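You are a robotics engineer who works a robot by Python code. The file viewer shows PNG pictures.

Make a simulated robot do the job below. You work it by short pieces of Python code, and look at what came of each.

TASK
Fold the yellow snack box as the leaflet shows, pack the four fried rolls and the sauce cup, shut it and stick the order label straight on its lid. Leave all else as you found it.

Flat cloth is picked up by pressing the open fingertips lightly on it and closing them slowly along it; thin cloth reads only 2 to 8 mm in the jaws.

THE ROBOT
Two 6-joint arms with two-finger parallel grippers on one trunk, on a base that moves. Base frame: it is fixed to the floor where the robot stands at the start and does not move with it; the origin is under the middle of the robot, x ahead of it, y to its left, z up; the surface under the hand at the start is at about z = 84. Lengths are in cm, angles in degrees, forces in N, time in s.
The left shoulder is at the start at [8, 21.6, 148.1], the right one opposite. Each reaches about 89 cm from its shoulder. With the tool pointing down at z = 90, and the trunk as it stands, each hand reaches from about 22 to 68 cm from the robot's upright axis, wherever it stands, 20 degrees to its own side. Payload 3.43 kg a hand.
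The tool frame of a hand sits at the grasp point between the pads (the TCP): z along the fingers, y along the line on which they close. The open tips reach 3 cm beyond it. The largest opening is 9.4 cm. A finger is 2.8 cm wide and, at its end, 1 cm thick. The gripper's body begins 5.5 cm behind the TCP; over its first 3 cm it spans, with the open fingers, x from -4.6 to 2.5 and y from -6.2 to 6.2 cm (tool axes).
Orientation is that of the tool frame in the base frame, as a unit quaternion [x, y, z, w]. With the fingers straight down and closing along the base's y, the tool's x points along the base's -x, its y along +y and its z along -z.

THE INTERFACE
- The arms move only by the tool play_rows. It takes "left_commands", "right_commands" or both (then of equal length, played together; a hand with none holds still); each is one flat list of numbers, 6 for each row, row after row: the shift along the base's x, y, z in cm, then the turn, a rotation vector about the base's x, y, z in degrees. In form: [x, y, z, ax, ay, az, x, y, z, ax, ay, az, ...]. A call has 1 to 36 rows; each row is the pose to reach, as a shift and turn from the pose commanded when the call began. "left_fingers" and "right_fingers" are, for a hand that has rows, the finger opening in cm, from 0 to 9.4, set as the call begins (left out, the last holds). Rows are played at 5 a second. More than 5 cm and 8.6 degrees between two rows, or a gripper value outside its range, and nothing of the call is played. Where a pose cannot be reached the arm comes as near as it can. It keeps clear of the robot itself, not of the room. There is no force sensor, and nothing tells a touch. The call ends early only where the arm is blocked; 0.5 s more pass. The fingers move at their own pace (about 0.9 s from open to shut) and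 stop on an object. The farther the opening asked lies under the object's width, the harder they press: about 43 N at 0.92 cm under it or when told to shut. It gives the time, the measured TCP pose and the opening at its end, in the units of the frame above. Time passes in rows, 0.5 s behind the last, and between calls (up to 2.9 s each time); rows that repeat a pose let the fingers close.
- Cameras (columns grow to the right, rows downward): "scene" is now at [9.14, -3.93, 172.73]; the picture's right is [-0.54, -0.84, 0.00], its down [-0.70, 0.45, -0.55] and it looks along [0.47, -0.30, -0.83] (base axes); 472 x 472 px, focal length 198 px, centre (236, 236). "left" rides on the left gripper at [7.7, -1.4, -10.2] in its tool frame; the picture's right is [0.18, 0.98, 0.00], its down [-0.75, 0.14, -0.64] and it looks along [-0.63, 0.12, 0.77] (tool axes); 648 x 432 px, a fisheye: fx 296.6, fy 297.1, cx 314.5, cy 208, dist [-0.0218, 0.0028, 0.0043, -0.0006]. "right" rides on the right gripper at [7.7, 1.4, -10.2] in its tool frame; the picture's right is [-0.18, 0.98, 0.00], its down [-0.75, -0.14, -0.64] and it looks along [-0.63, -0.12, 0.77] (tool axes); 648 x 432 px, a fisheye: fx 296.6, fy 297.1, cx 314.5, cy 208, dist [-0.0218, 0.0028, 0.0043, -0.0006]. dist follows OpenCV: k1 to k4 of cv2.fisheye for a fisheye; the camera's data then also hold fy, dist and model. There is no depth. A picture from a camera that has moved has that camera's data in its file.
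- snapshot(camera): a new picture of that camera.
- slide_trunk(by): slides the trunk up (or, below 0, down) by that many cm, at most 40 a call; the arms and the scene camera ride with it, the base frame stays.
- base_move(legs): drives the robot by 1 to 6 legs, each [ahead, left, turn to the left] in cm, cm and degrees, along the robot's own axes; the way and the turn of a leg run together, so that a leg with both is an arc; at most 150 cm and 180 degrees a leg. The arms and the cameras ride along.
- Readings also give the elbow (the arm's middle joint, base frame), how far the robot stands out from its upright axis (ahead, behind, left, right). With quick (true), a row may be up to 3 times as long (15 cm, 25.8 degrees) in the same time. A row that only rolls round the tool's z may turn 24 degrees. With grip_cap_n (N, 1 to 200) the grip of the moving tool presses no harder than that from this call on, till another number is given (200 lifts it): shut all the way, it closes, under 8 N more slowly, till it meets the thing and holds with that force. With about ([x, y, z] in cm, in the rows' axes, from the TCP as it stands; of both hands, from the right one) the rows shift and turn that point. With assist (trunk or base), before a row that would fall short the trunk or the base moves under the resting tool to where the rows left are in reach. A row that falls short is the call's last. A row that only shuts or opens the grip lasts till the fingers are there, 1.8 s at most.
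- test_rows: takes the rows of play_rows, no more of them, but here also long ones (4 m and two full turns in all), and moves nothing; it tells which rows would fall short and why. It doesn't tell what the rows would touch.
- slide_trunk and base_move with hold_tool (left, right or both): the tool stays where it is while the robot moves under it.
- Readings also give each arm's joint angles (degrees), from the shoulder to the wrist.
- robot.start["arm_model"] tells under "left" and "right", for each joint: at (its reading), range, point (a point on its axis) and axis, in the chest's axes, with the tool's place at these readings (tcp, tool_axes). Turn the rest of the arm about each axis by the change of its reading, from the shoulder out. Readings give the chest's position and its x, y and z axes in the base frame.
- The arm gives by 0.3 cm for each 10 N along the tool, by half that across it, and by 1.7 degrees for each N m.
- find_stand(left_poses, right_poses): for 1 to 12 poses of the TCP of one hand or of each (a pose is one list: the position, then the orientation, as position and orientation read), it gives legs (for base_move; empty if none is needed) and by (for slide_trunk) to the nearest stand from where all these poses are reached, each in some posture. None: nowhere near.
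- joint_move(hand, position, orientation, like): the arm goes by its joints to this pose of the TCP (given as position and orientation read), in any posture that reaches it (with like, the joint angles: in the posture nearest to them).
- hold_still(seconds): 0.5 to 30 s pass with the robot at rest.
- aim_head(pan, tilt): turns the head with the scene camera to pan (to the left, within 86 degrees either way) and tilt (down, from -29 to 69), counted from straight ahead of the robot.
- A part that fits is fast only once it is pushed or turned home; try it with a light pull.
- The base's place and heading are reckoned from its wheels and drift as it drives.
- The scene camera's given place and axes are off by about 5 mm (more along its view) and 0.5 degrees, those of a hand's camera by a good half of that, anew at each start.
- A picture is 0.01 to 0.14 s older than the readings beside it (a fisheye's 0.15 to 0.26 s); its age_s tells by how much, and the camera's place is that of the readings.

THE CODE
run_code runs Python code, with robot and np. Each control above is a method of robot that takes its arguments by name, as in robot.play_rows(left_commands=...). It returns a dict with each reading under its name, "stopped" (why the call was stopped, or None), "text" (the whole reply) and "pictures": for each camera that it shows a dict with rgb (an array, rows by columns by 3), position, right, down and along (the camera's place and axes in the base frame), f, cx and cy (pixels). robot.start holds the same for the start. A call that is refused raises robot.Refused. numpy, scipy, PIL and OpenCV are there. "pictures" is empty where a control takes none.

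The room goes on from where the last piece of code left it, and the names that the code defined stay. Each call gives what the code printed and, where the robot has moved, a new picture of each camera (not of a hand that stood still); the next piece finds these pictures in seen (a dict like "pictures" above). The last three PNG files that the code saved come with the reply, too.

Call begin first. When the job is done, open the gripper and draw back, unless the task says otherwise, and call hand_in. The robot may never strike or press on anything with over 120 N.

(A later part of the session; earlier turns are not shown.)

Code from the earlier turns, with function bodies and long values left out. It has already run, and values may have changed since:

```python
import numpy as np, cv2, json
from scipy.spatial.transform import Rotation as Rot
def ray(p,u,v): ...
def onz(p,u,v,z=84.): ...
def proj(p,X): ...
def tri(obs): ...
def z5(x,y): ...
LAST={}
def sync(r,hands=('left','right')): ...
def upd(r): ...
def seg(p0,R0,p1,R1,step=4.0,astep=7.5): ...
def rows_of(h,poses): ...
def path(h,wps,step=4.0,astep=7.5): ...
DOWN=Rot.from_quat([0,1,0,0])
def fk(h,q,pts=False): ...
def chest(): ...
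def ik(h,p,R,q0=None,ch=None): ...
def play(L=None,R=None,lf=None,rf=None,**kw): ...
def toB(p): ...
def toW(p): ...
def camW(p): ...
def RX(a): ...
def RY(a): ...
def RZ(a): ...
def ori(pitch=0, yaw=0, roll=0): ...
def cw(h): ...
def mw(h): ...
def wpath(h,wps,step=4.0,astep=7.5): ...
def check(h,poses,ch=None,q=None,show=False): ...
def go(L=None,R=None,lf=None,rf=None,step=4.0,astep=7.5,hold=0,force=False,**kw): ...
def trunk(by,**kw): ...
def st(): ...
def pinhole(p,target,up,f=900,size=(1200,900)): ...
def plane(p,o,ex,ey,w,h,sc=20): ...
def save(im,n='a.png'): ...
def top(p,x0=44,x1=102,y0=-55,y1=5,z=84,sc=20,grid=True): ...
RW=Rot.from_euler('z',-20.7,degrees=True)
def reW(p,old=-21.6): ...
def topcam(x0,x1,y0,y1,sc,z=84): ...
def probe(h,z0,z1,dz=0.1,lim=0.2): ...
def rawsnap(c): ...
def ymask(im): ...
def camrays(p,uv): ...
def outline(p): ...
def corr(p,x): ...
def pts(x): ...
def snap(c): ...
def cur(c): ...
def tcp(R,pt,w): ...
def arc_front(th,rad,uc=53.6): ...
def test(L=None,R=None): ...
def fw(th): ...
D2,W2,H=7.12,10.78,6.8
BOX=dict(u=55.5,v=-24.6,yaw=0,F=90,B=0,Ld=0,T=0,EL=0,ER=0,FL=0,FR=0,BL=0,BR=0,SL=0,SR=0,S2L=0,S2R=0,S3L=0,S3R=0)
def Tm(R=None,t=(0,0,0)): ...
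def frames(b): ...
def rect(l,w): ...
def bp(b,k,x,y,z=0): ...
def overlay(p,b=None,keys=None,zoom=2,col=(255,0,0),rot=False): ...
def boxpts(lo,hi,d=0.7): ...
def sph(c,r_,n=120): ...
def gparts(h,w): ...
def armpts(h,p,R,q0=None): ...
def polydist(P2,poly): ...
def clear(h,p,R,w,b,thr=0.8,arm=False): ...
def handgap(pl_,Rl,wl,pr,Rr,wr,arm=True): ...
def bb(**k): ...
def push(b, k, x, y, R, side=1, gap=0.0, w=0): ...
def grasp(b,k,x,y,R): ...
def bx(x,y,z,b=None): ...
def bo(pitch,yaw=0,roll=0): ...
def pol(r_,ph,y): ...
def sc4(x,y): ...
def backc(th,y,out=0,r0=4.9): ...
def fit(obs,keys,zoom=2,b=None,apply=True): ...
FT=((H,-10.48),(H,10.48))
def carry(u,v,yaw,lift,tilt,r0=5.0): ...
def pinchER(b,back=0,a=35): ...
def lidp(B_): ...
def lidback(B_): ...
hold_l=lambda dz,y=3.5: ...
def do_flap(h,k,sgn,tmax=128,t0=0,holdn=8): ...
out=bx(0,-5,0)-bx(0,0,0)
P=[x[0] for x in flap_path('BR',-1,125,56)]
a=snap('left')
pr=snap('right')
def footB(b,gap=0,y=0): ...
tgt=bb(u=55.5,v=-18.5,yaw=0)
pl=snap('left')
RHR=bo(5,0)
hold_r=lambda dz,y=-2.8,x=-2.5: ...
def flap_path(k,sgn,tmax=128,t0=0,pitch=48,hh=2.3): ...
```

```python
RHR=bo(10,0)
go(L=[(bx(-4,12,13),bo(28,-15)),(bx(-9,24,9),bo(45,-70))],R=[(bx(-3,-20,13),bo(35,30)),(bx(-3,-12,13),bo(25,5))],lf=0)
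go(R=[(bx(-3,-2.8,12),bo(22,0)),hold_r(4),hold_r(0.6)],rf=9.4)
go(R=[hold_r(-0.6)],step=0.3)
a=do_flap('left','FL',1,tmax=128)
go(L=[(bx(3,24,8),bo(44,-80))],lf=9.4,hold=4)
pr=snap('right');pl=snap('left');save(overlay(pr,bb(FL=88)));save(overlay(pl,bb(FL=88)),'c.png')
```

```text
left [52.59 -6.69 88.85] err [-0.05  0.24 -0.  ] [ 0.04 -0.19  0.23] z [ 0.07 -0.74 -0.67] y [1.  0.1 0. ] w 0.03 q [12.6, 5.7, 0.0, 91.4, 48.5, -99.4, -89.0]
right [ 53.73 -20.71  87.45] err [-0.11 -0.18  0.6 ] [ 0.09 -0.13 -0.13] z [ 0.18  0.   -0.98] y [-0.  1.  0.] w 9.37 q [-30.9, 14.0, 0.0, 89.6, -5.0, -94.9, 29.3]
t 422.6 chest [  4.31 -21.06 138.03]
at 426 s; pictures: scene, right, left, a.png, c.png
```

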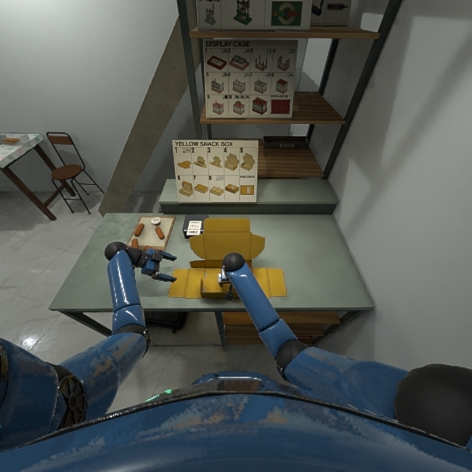

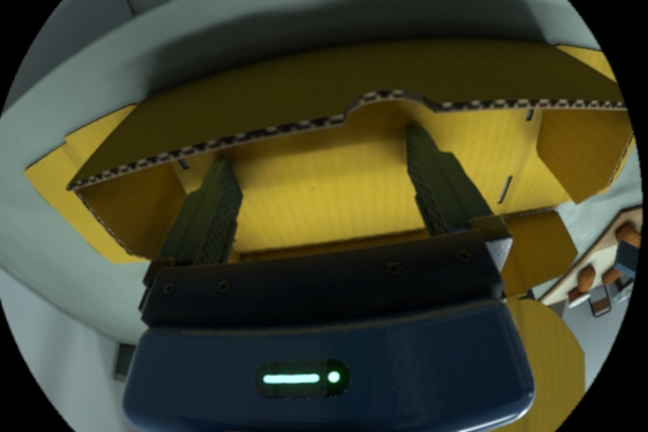

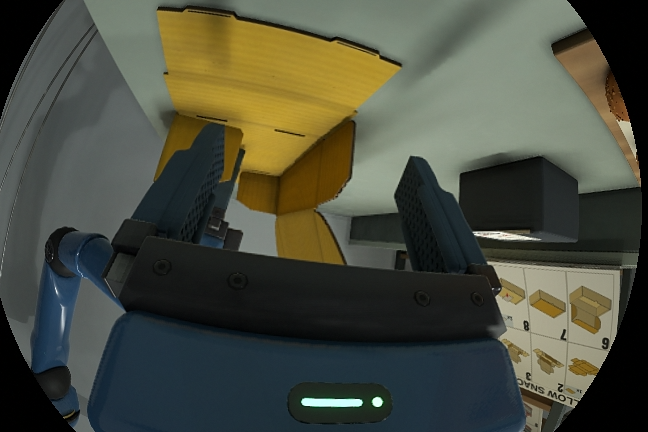

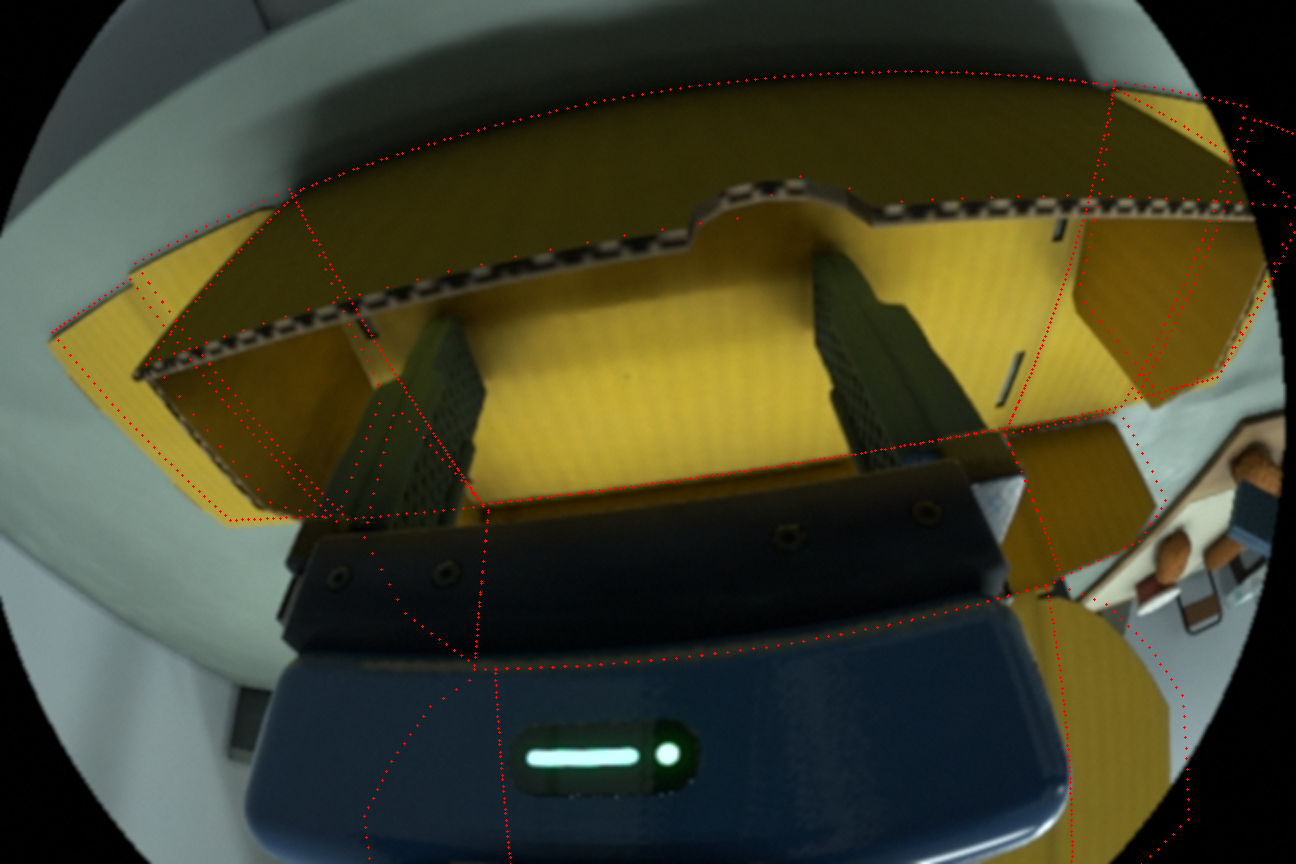

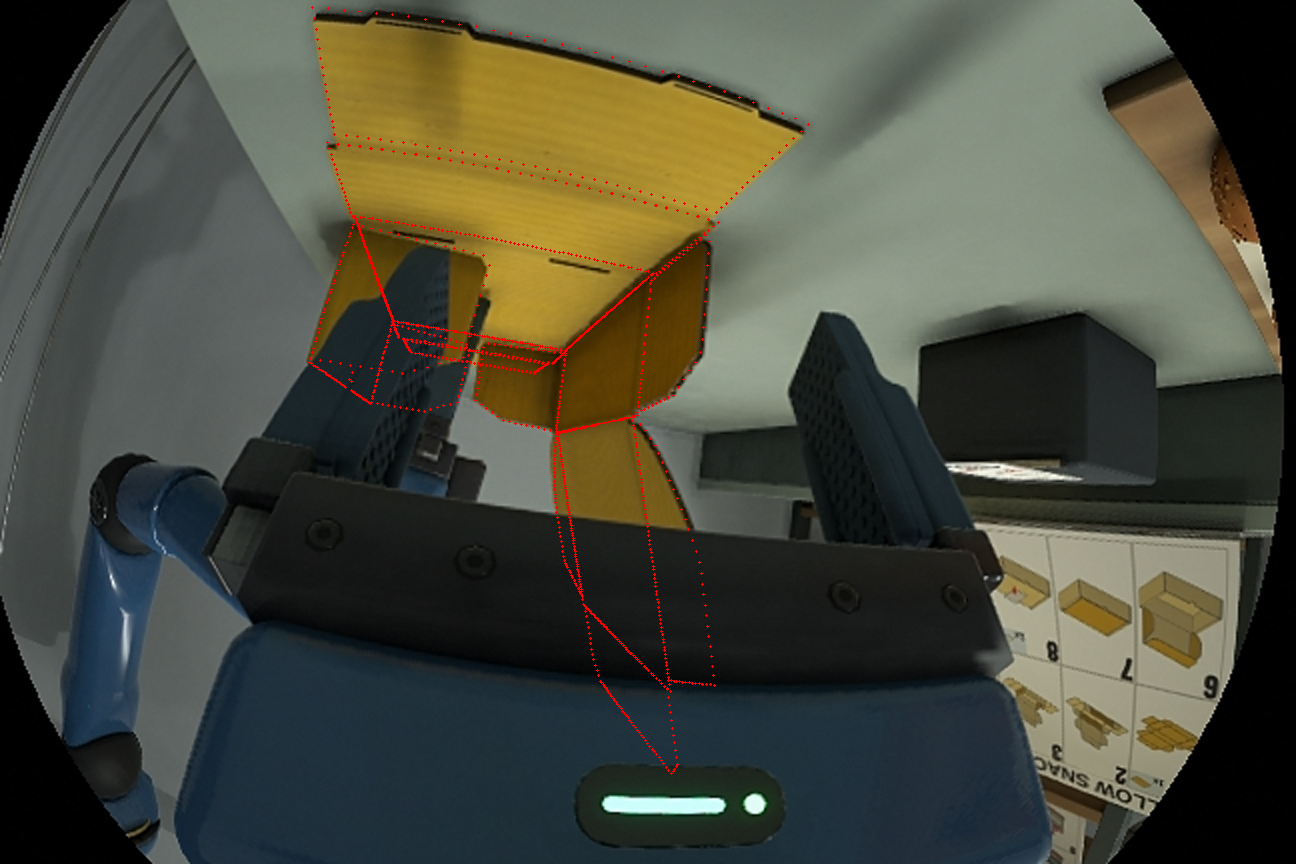

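```python
BOX.update(FL=88,v=-18.0)
P=[x[0] for x in flap_path('BL',1,127)];out=bx(0,5,0)-bx(0,0,0)
go(L=[(P[0][0]+out+[0,0,1],P[0][1])],lf=0,hold=4);go(L=[P[0]],step=2)
a0=snap('left')
go(L=P[1:8],step=0.6);st()
save(overlay(a0),'a.png');save(overlay(snap('left'),bb(BL=48)),'b.png');save(overlay(snap('right'),bb(BL=48)),'c.png')
```

```text
left [59.88 -0.9  88.74] err [ 0.01 -0.03  0.22] [ 0.14 -0.05  0.14] z [ 0.03 -0.74 -0.67] y [1.   0.04 0.  ] w 0.0 q [17.4, 21.9, 0.0, 68.7, 46.9, -101.2, -99.5]
right [ 53.74 -20.71  87.45] err [-0.1  -0.17  0.6 ] [ 0.07 -0.02 -0.13] z [ 0.17  0.   -0.98] y [-0.  1.  0.] w 9.37 q [-30.9, 14.0, 0.0, 89.6, -5.0, -94.9, 29.3]
t 432.6 chest [  4.31 -21.06 138.03]
at 433 s; pictures: scene, left, a.png, b.png, c.png
```

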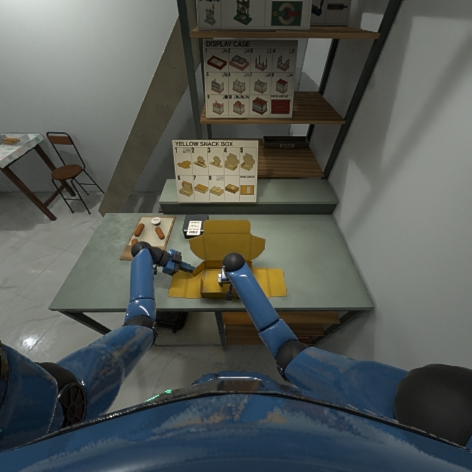

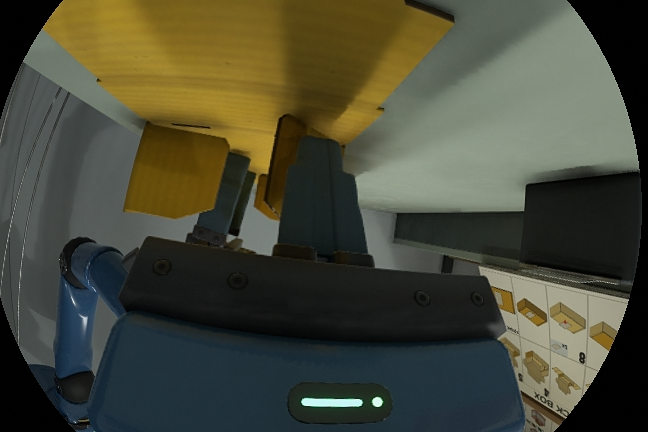

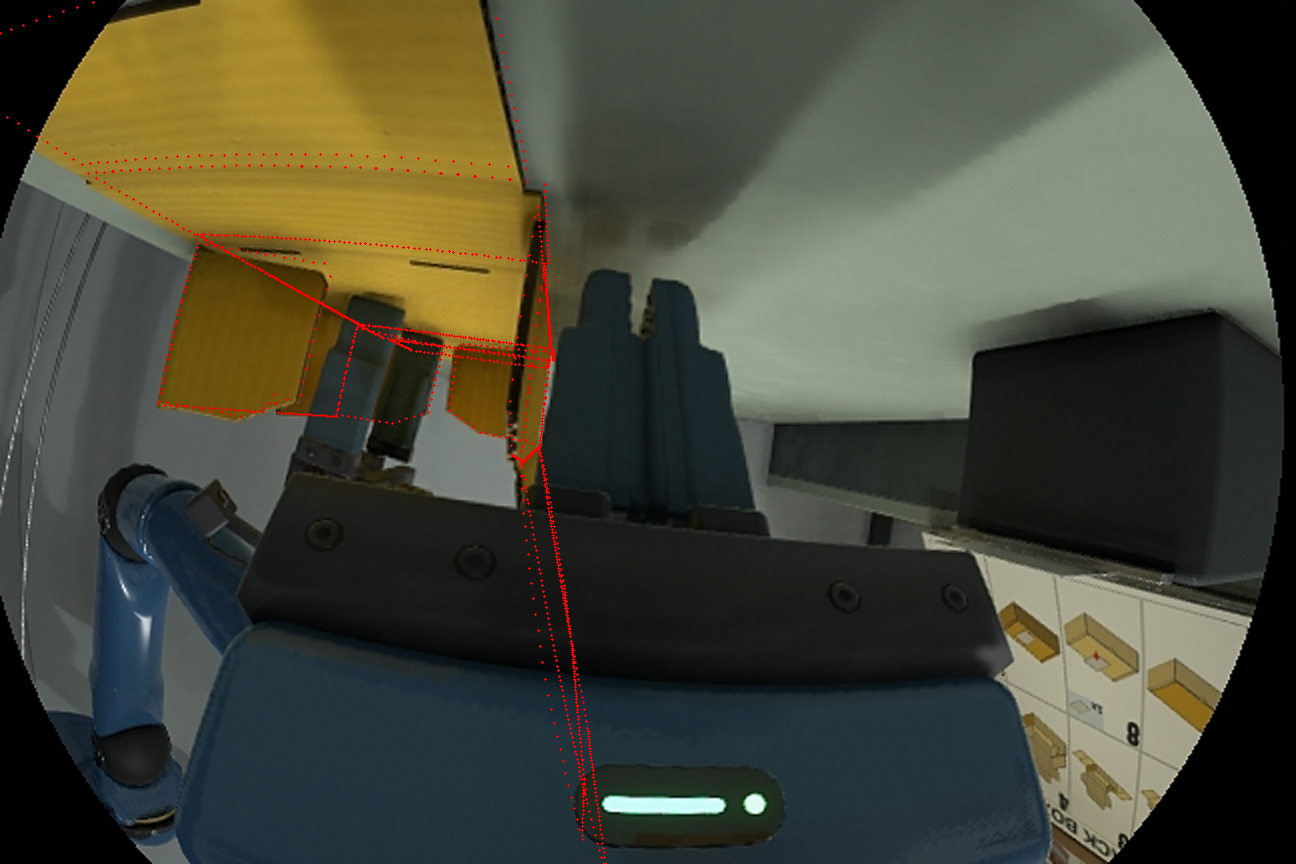

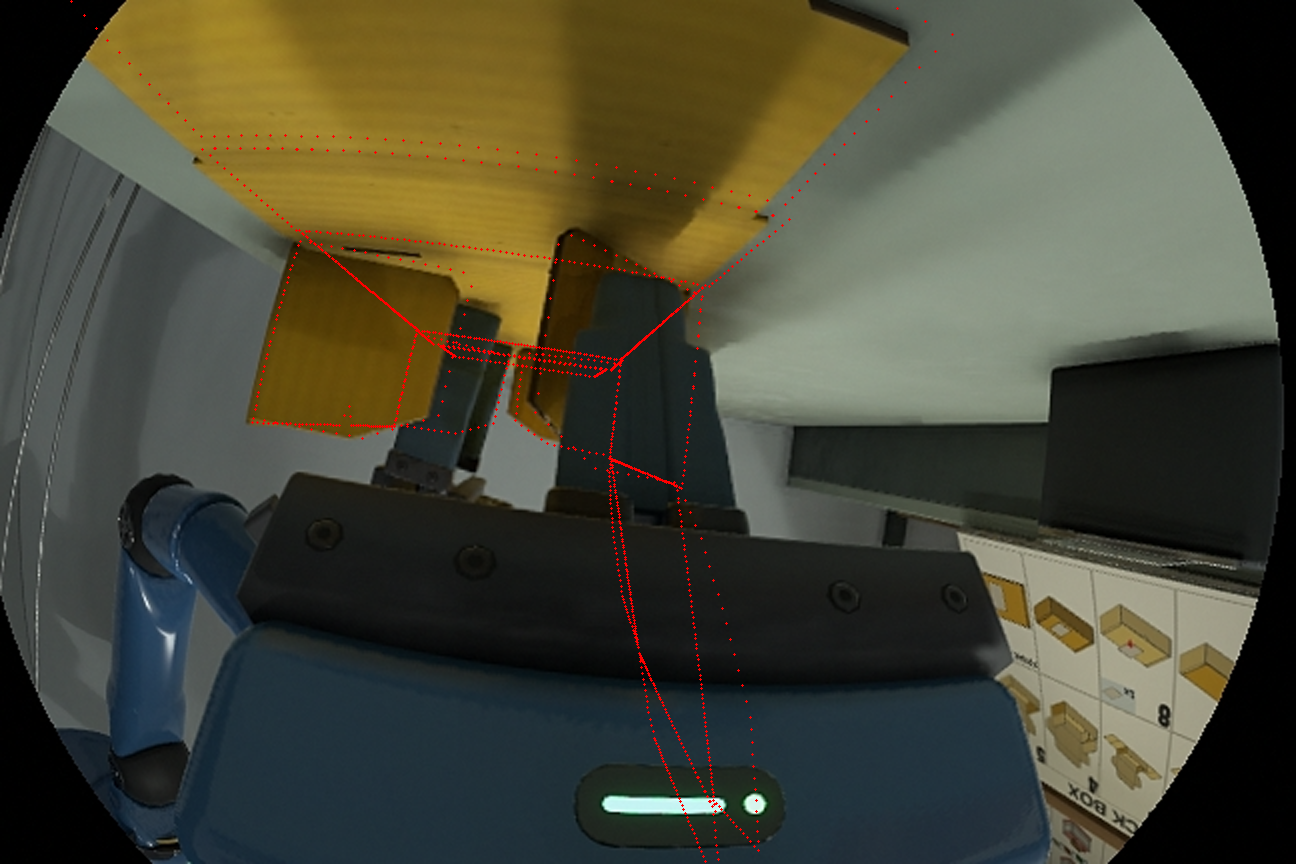

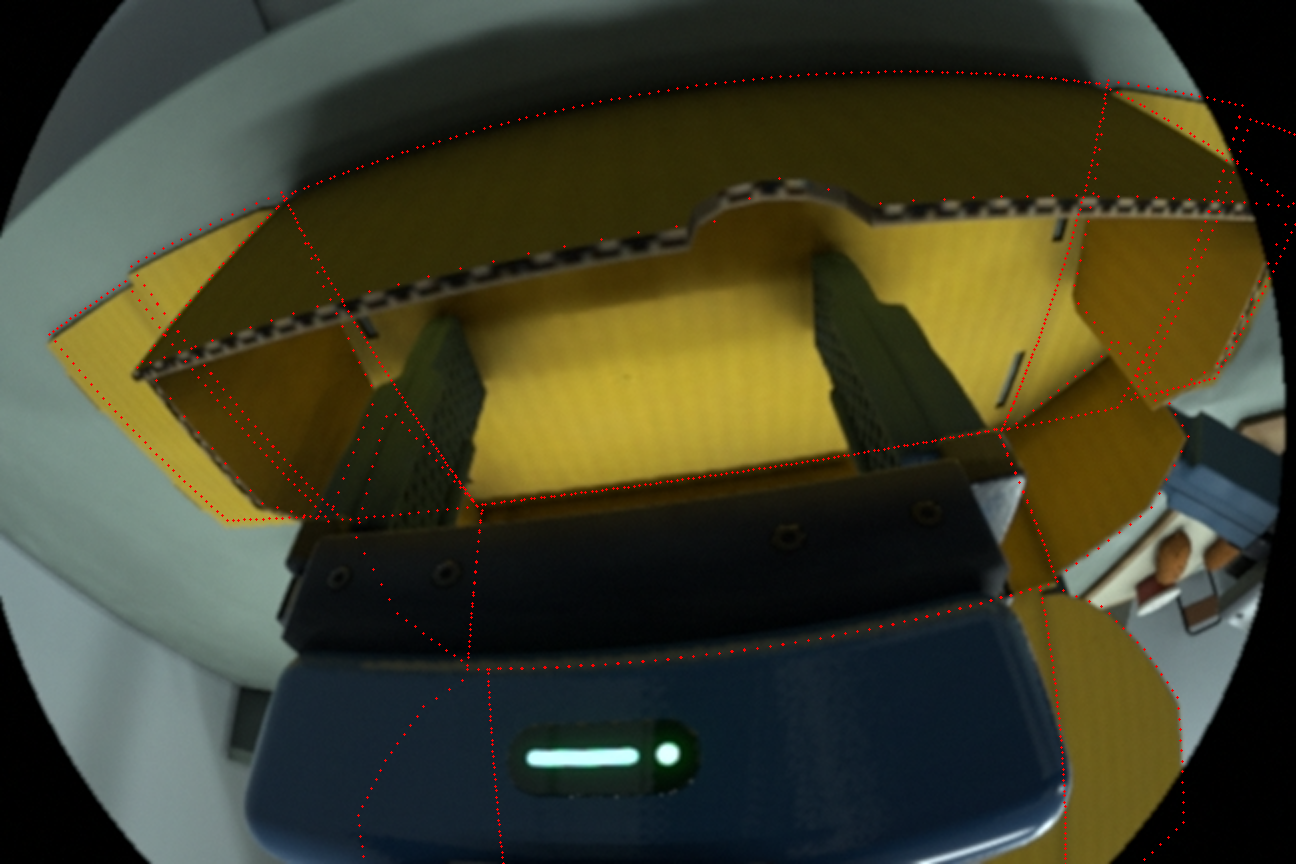

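```python
go(L=P[8:],step=0.6,hold=8);st()
go(L=[P[-3],P[-6],(P[-6][0]+out*1.4,None)],step=1.5)
go(L=[(bx(0,24,8),bo(44,-82))],lf=9.4,hold=5)
pr=snap('right');pl=snap('left');save(overlay(pr,bb(BL=88)));save(overlay(pl,bb(BL=88)),'c.png')
```

```text
left [57.28 -7.36 88.5 ] err [-0.02 -0.13 -0.08] [ 0.15 -0.27 -0.01] z [ 0.2  -0.72 -0.67] y [0.96 0.26 0.01] w 0.0 q [10.6, 8.9, 0.0, 86.9, 47.5, -89.9, -82.4]
right [ 53.74 -20.71  87.45] err [-0.1  -0.17  0.6 ] [ 0.09 -0.13 -0.13] z [ 0.18  0.   -0.98] y [-0.  1.  0.] w 9.37 q [-30.9, 14.0, 0.0, 89.6, -5.0, -94.9, 29.3]
t 437.9 chest [  4.3  -21.06 138.03]
at 442 s; pictures: scene, left, a.png, c.png
```

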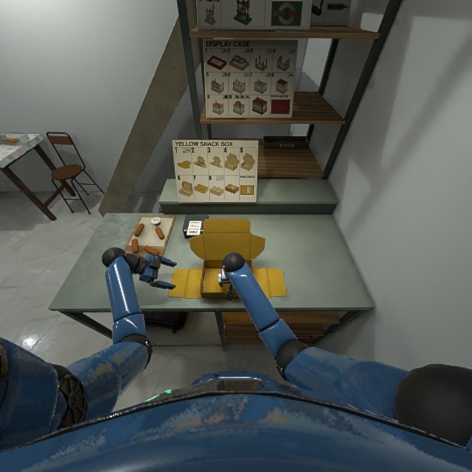

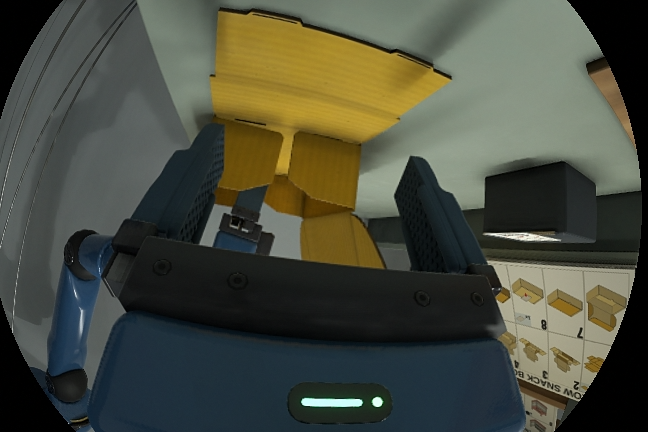

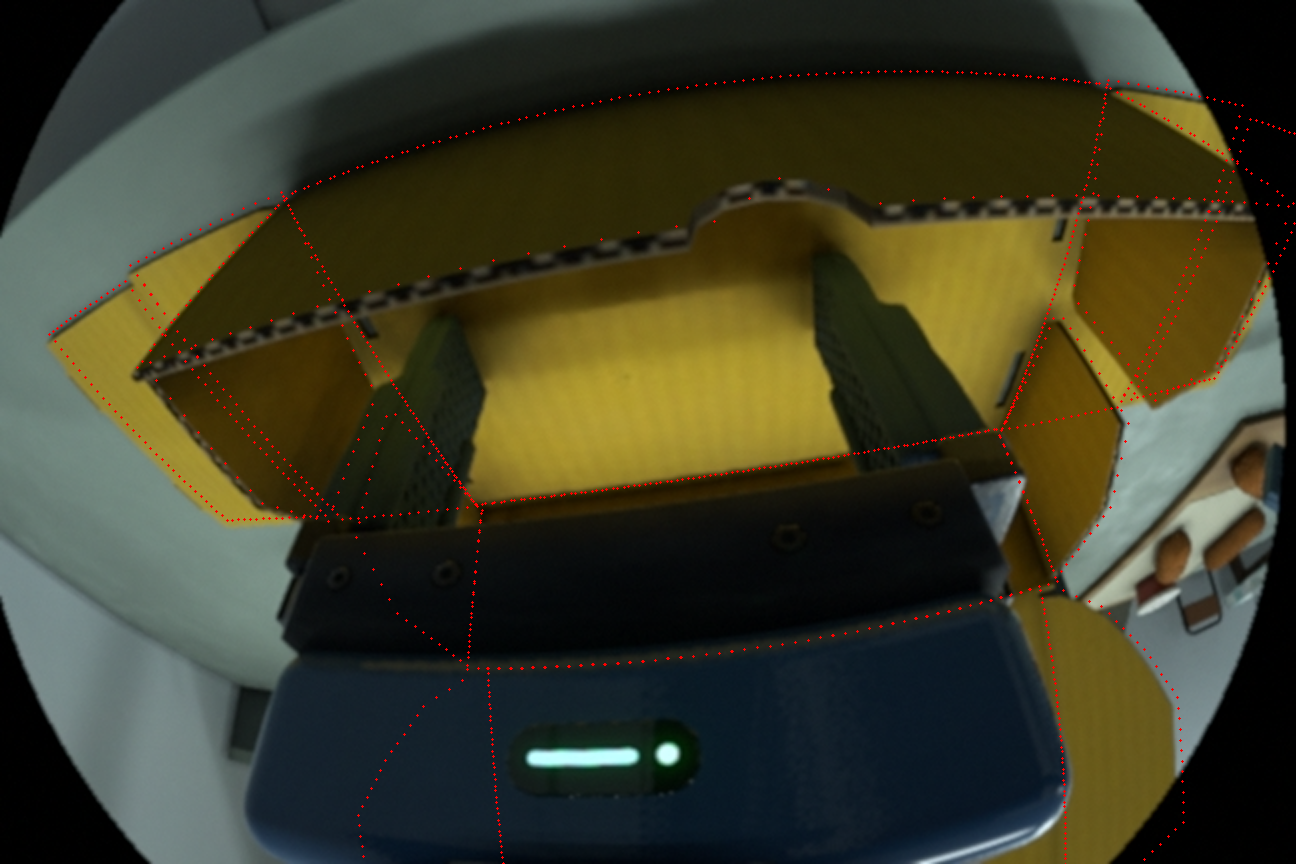

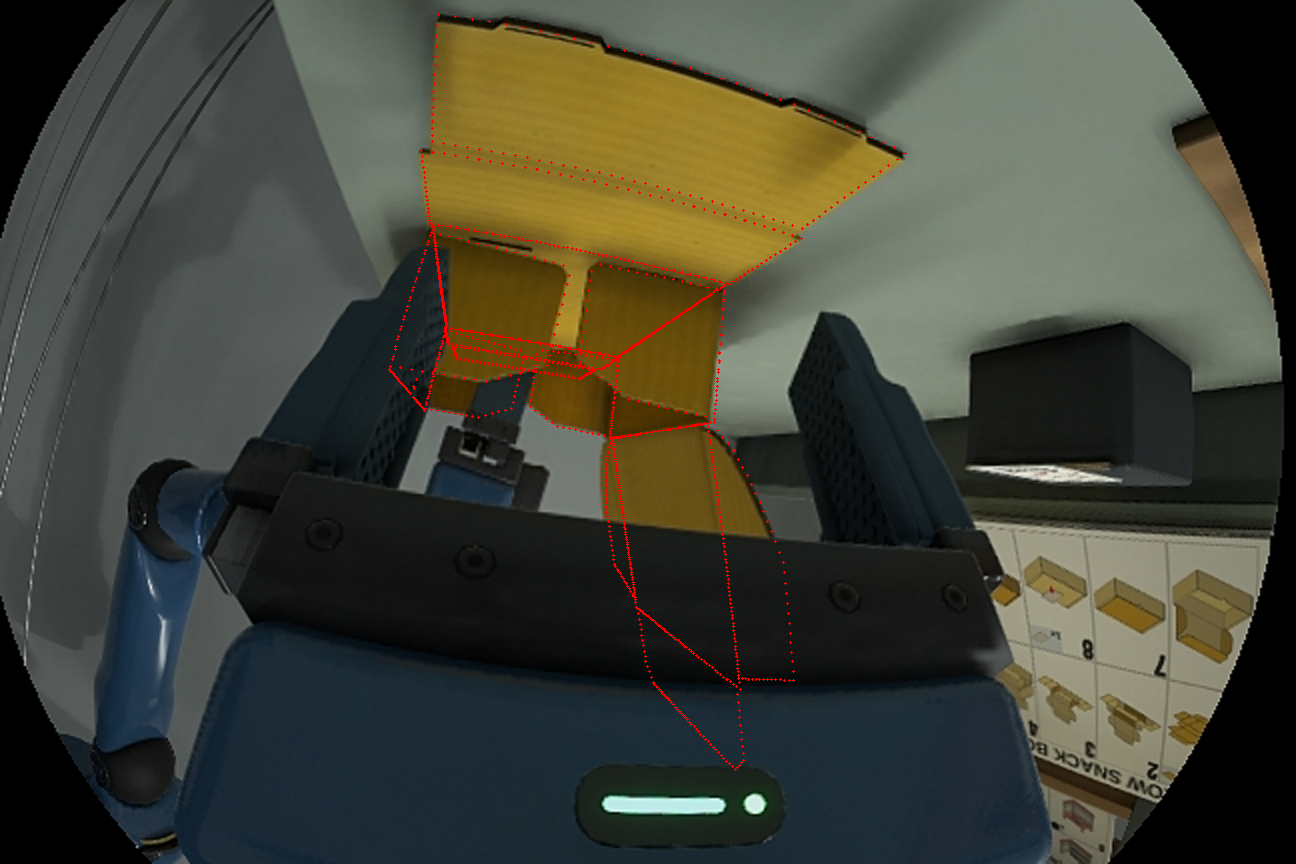

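```python
BOX.update(BL=86,v=-17.9)
def sR(sgn,t): return RZ(BOX['yaw'])*RX(-sgn*t)*DOWN      # tool tilted in the fold plane, tips toward the box middle
def sp(sgn,s_,z,x=0): return bx(x,sgn*(W2+s_),z)
def side_pose(sgn,t,s_,z,yo,x=0):
    # tip point with tool y = -sgn*yo (yo>0: inner/upper finger side) placed at (s,z)
    R=sR(sgn,t);return (tcp(R,[0,-sgn*yo,3],sp(sgn,s_,z,x)),R)
def chain(th,a2,a3,d,off=0.12):
    e=lambda a:np.array([np.cos(np.radians(a)),np.sin(np.radians(a))])
    A=th+a2+a3;return H*e(th)+0.72*e(th+a2)+d*e(A)+off*e(A-90)
def sb(sgn,th,a2,a3):
    k='L' if sgn>0 else 'R';return bb(**{'S'+k:th,'S2'+k:a2,'S3'+k:a3})
RB=bo(12,0);gB=(bp(BOX,'BL',3.6,-5.6)+bx(-0.3,0,0)-bx(0,0,0),RB)
print(gB[0],clear('right',*gB,3,BOX,1.0,arm=True),np.round(ik('right',toB(gB[0]),RW*RB)[0]))
s0=side_pose(1,52,17,1.8,1);s1=side_pose(1,52,12.4,1.8,1)
for g in(s0,s1): print(clear('left',*g,0,BOX,1.5,arm=True),handgap(*g,0,*gB,0.5),np.round(ik('left',toB(g[0]),RW*g[1])[0]),round(ik('left',toB(g[0]),RW*g[1])[1],2))
for th,a2,a3,t in[(15,8,7,52),(35,16,13,52),(60,17,14,45),(90,18,15,35),(90,45,30,15),(90,55,35,0)]:
    g=side_pose(1,t,*chain(th,a2,a3,4.5),1);q,e=ik('left',toB(g[0]),RW*g[1])
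    print(th,a2,a3,g[0],clear('left',*g,0,sb(1,th,a2,a3),1.0,arm=True),handgap(*g,0,*hold_r(0),9.4),np.round(q),round(e,2))
```

```text
[58.8  -7.15 89.84] {} [-41.  34.   0.  62.  -8. -87.  40.]
{'f+:table': 0.4, 'f-:table': 1.2} 14.9 [  35.   28.    0.   53.   44. -110.  -29.] 0.0
{'f+:S3L': 0.1, 'f+:table': 0.4, 'f-:S3L': 0.9, 'f-:table': 1.2} 11.3 [  30.   23.    0.   62.   47. -109.  -23.] 0.0
15 8 7 [55.36  7.05 89.4 ] {'f+:S3L': 0.7, 'f-:S3L': -0.1} 18.8 [  29.   21.    0.   69.   48. -112.  -18.] 0.0
35 16 13 [55.37  3.96 93.66] {'f+:S3L': 0.9, 'f-:S3L': 0.0} 15.5 [  26.   19.    0.   80.   52. -115.   -8.] 0.02
60 17 14 [55.39 -0.69 96.66] {'f+:S3L': 0.7, 'f-:S3L': 0.0} 11.2 [  18.   16.    0.   93.   48. -115.    2.] 0.21
90 18 15 [55.42 -7.15 97.36] {'f+:S3L': 0.4, 'f-:S3L': 0.0} 5.3 [   7.   14.    0.  101.   39. -114.   11.] 0.0
90 45 30 [ 55.44 -10.2   95.38] {'f+:S3L': 0.0, 'f-:S3L': 0.0} 2.6 [  -6.   15.    0.  102.   16. -114.   14.] 0.0
90 55 35 [ 55.44 -11.21  94.48] {'f+:S3L': 0.0, 'f-:S3L': 0.0} 1.1 [ -14.   17.    0.   99.    0. -115.   15.] 0.31
at 442 s; pictures: none, as the robot has not moved
```

```python
go(R=[hold_r(1.5),(bx(-2.5,-2.8,12),bo(22,0))],L=[(bx(0,27,7),bo(44,-82))],lf=0)
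trunk(6)
go(R=[(gB[0]+[-1.5,0,7],RB)],rf=3.5,L=[side_pose(1,35,19,12,1),side_pose(1,52,18,5,1)],hold=3)
save(overlay(snap('right')),'b.png')
go(R=[gB],step=1.5)
go(R=[gB],rf=0,hold=7,grip_cap_n=20);print(LAST['right_grip_width'])
def rolled(g,a,sgn=1):
    c=bx(0,-sgn*W2,0);Rr=Rot.from_rotvec(np.radians(a*sgn)*(bx(1,0,0)-bx(0,0,0)));return (c+Rr.apply(g[0]-c),Rr*g[1])
go(R=[rolled(gB,a) for a in (2,4,6,8)],L=[s0],step=0.8)
st();save(overlay(snap('left')))
```

```text
None [-3.08, -21.34, 143.87]
0 [  30.   17.    0.   82.   43. -111.  -92.] 0.0
1 [  31.   18.    0.   82.   42. -112.  -85.] 0.0
2 [  31.   18.    0.   83.   41. -112.  -79.] 0.0
3 [  31.   18.    0.   83.   40. -112.  -72.] 0.0
4 [  31.   19.    0.   83.   39. -113.  -65.] 0.0
5 [  31.   19.    0.   82.   39. -113.  -59.] 0.0
6 [  31.   20.    0.   82.   38. -114.  -52.] 0.0
7 [  31.   20.    0.   82.   37. -114.  -45.] 0.0
8 [  32.   21.    0.   81.   36. -115.  -39.] 0.01
9 [  32.   22.    0.   80.   35. -115.  -32.] 0.27
10 [  32.   22.    0.   79.   34. -115.  -26.] 0.55
11 [  32.   23.    0.   78.   34. -115.  -20.] 0.83
12 [  33.   24.    0.   70.   37. -114.  -23.] 0.0
13 [  35.   27.    0.   59.   40. -110.  -28.] 0.0
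14 [  36.   31.    0.   43.   42. -106.  -35.] 0.0
15 [  36.   31.    0.   43.   42. -106.  -35.] 0.0
16 [  36.   31.    0.   43.   42. -106.  -35.] 0.0
17 [  36.   31.    0.   43.   42. -106.  -35.] 0.0
Traceback (most recent call last):
  File "code82", line 4, in <module>
    go(R=[(gB[0]+[-1.5,0,7],RB)],rf=3.5,L=[side_pose(1,35,19,12,1),side_pose(1,52,18,5,1)],hold=3)
    ~~^^^^^^^^^^^^^^^^^^^^^^^^^^^^^^^^^^^^^^^^^^^^^^^^^^^^^^^^^^^^^^^^^^^^^^^^^^^^^^^^^^^^^^^^^^^^
  File "code7", line 28, in go
    check(h,x,show=True);raise RuntimeError('unreachable %s %.2f jump %.0f'%(h,e,j))
                         ^^^^^^^^^^^^^^^^^^^^^^^^^^^^^^^^^^^^^^^^^^^^^^^^^^^^^^^^^^^
RuntimeError: unreachable left 0.83 jump 15
at 445 s; pictures: scene, right, left
```

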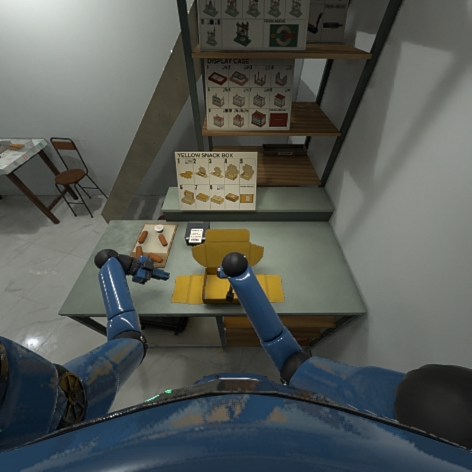

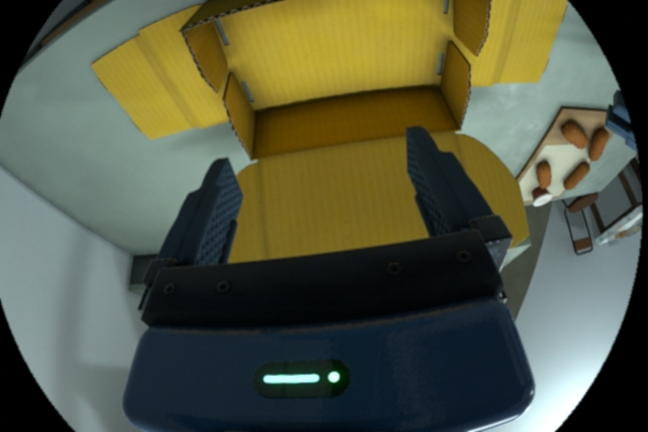

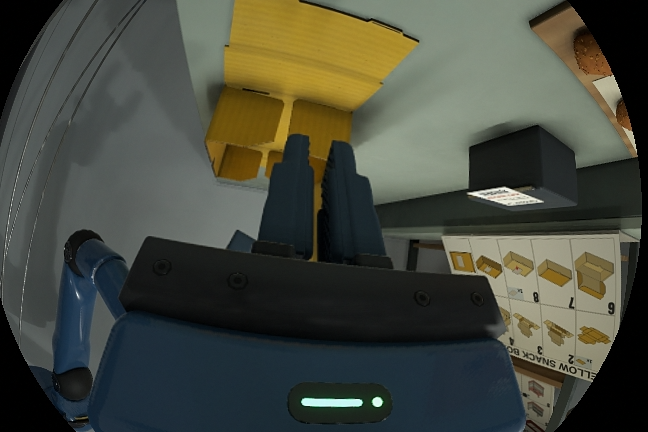

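```python
print(LAST['left_grip_width'])
go(R=[(gB[0]+[-1.5,0,7],RB)],rf=3.5,L=[side_pose(1,42,19,8,1),side_pose(1,52,18,5,1)],hold=3)
save(overlay(snap('right')),'b.png')
go(R=[gB],step=1.5)
go(R=[gB],rf=0,hold=7,grip_cap_n=20);print(LAST['right_grip_width'])
def rolled(g,a,sgn=1):
    c=bx(0,-sgn*W2,0);Rr=Rot.from_rotvec(np.radians(a*sgn)*(bx(1,0,0)-bx(0,0,0)));return (c+Rr.apply(g[0]-c),Rr*g[1])
go(R=[rolled(gB,a) for a in (2,4,6,8)],L=[s0],step=0.8)
st();save(overlay(snap('left')))
```

```text
0.37
0.68
left [55.32 12.71 87.15] err [-0.02 -0.15  0.14] [ 0.03 -0.1  -0.27] z [ 0.   -0.79 -0.62] y [ 0.    0.62 -0.79] w 0.0 q [34.7, 35.2, 0.0, 30.0, 41.4, -98.0, -40.6]
right [58.9  -8.02 92.85] err [0.1  0.14 0.07] [-0.02 -0.35 -0.11] z [ 0.21  0.14 -0.97] y [-0.    0.99  0.14] w 0.68 q [-37.8, 29.7, 0.0, 64.0, -1.0, -79.1, 37.8]
t 455.9 chest [  4.59 -21.27 144.02]
at 456 s; pictures: scene, right, left, b.png, a.png
```

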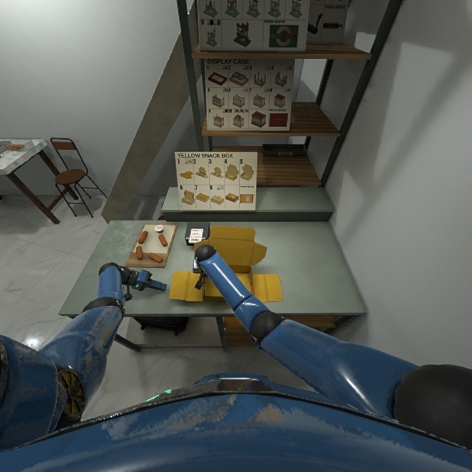

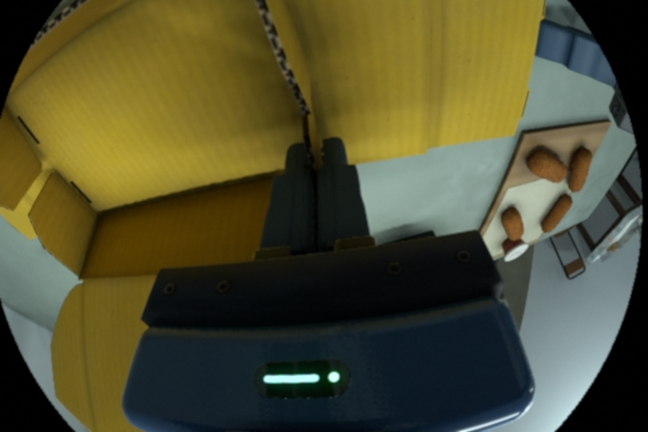

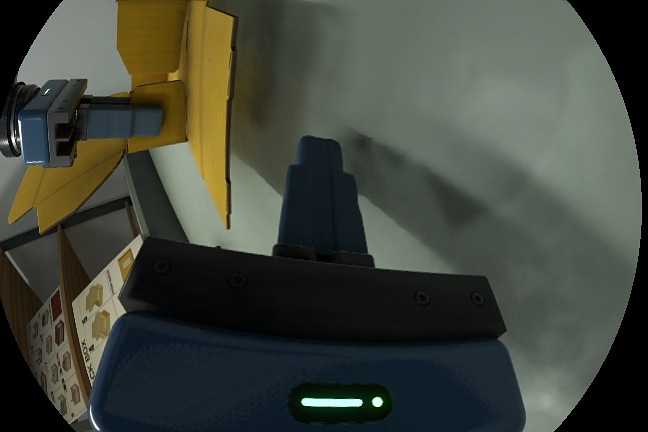

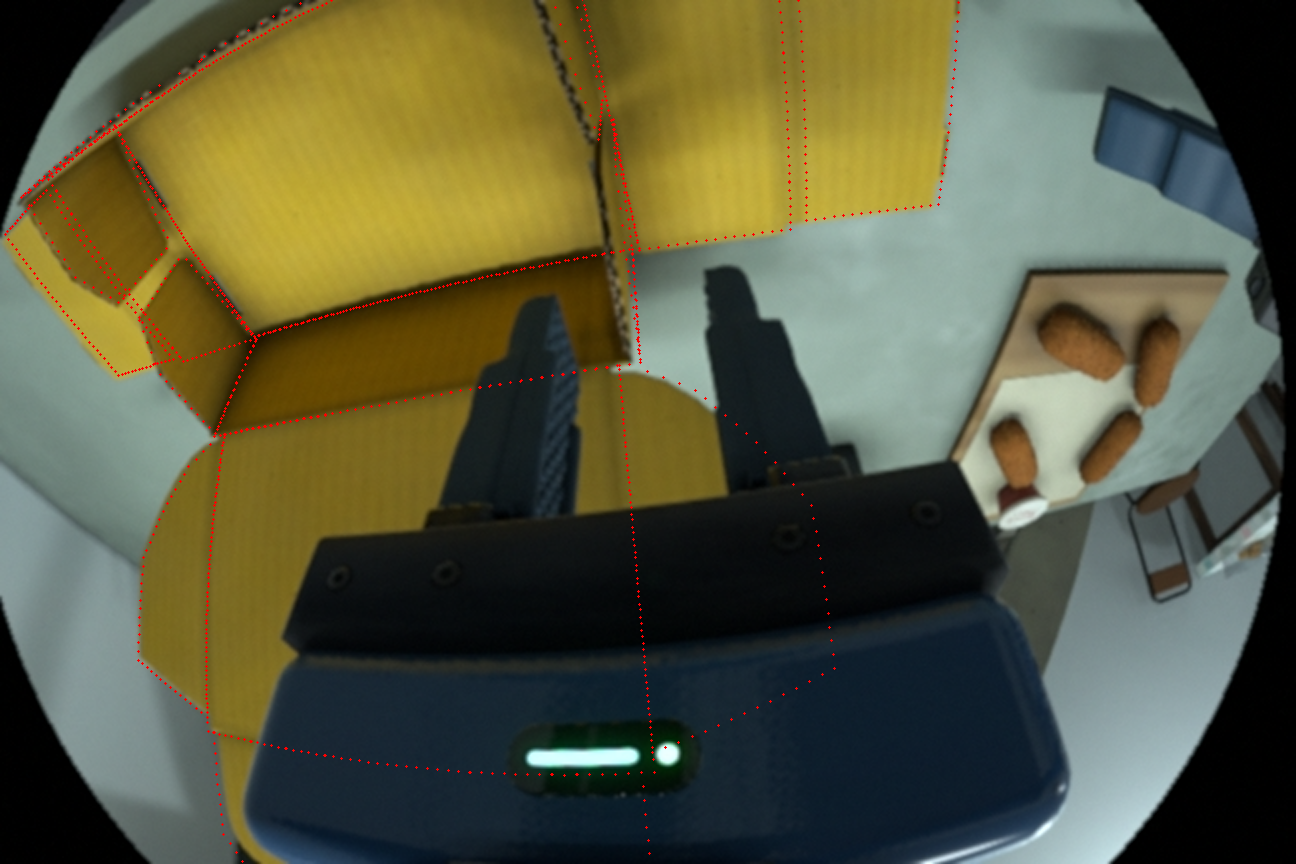

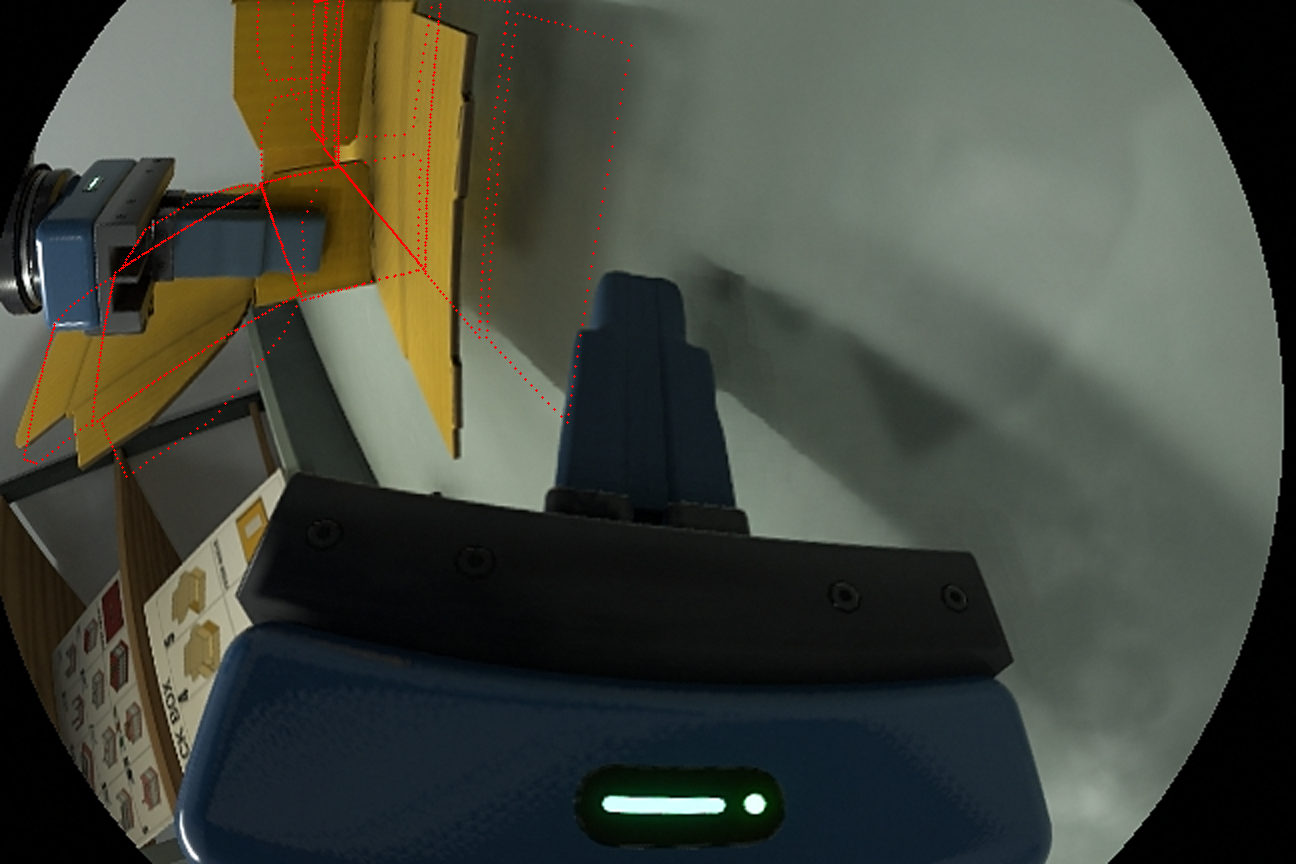

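```python
s1=side_pose(1,52,11.8,1.8,1)
go(L=[s1],step=1)
go(R=[rolled(gB,a) for a in (6,4,2,0)],step=0.6)
go(R=[gB],rf=3.5,hold=4)
go(R=[(gB[0]+[-1.5,0,7],RB),(bx(-2,-3,13),bo(20,0))],step=2.5)
pr=snap('right');save(overlay(pr,sb(1,10,4,4)),'b.png')
RHR=bo(25,90)
hold_r=lambda dz,y=-3,x=0:(tcp(RHR,[1.4,0,3],bx(x,y,0.1+dz)),RHR)
print(clear('right',*hold_r(.3),6,BOX,1,arm=True))
go(R=[(bx(-2,-5,13),bo(20,45)),hold_r(9),hold_r(0.6)],rf=6)
go(R=[hold_r(-0.6)],step=0.3)
st();save(overlay(snap('left'),sb(1,10,4,4)));save(overlay(snap('right'),sb(1,10,4,4)),'c.png')
```

```text
{'f+:base': 0.3, 'f+:table': 0.6, 'f-:base': 0.3, 'f-:table': 0.6}
left [55.33  7.35 87.18] err [-0.03 -0.31  0.17] [ 0.22 -0.27 -0.16] z [ 0.   -0.79 -0.62] y [ 0.    0.62 -0.79] w 0.0 q [29.4, 26.6, 0.0, 45.1, 44.5, -99.4, -32.5]
right [ 55.66 -20.63  87.61] err [0.18 0.27 0.65] [ 0.22  0.08 -0.07] z [-0.    0.43 -0.9 ] y [-1. -0.  0.] w 5.98 q [-17.8, 16.7, 0.0, 72.2, 24.4, -82.0, -75.1]
t 468.1 chest [  4.31 -21.12 143.98]
at 468 s; pictures: scene, right, left, b.png, a.png, c.png
```

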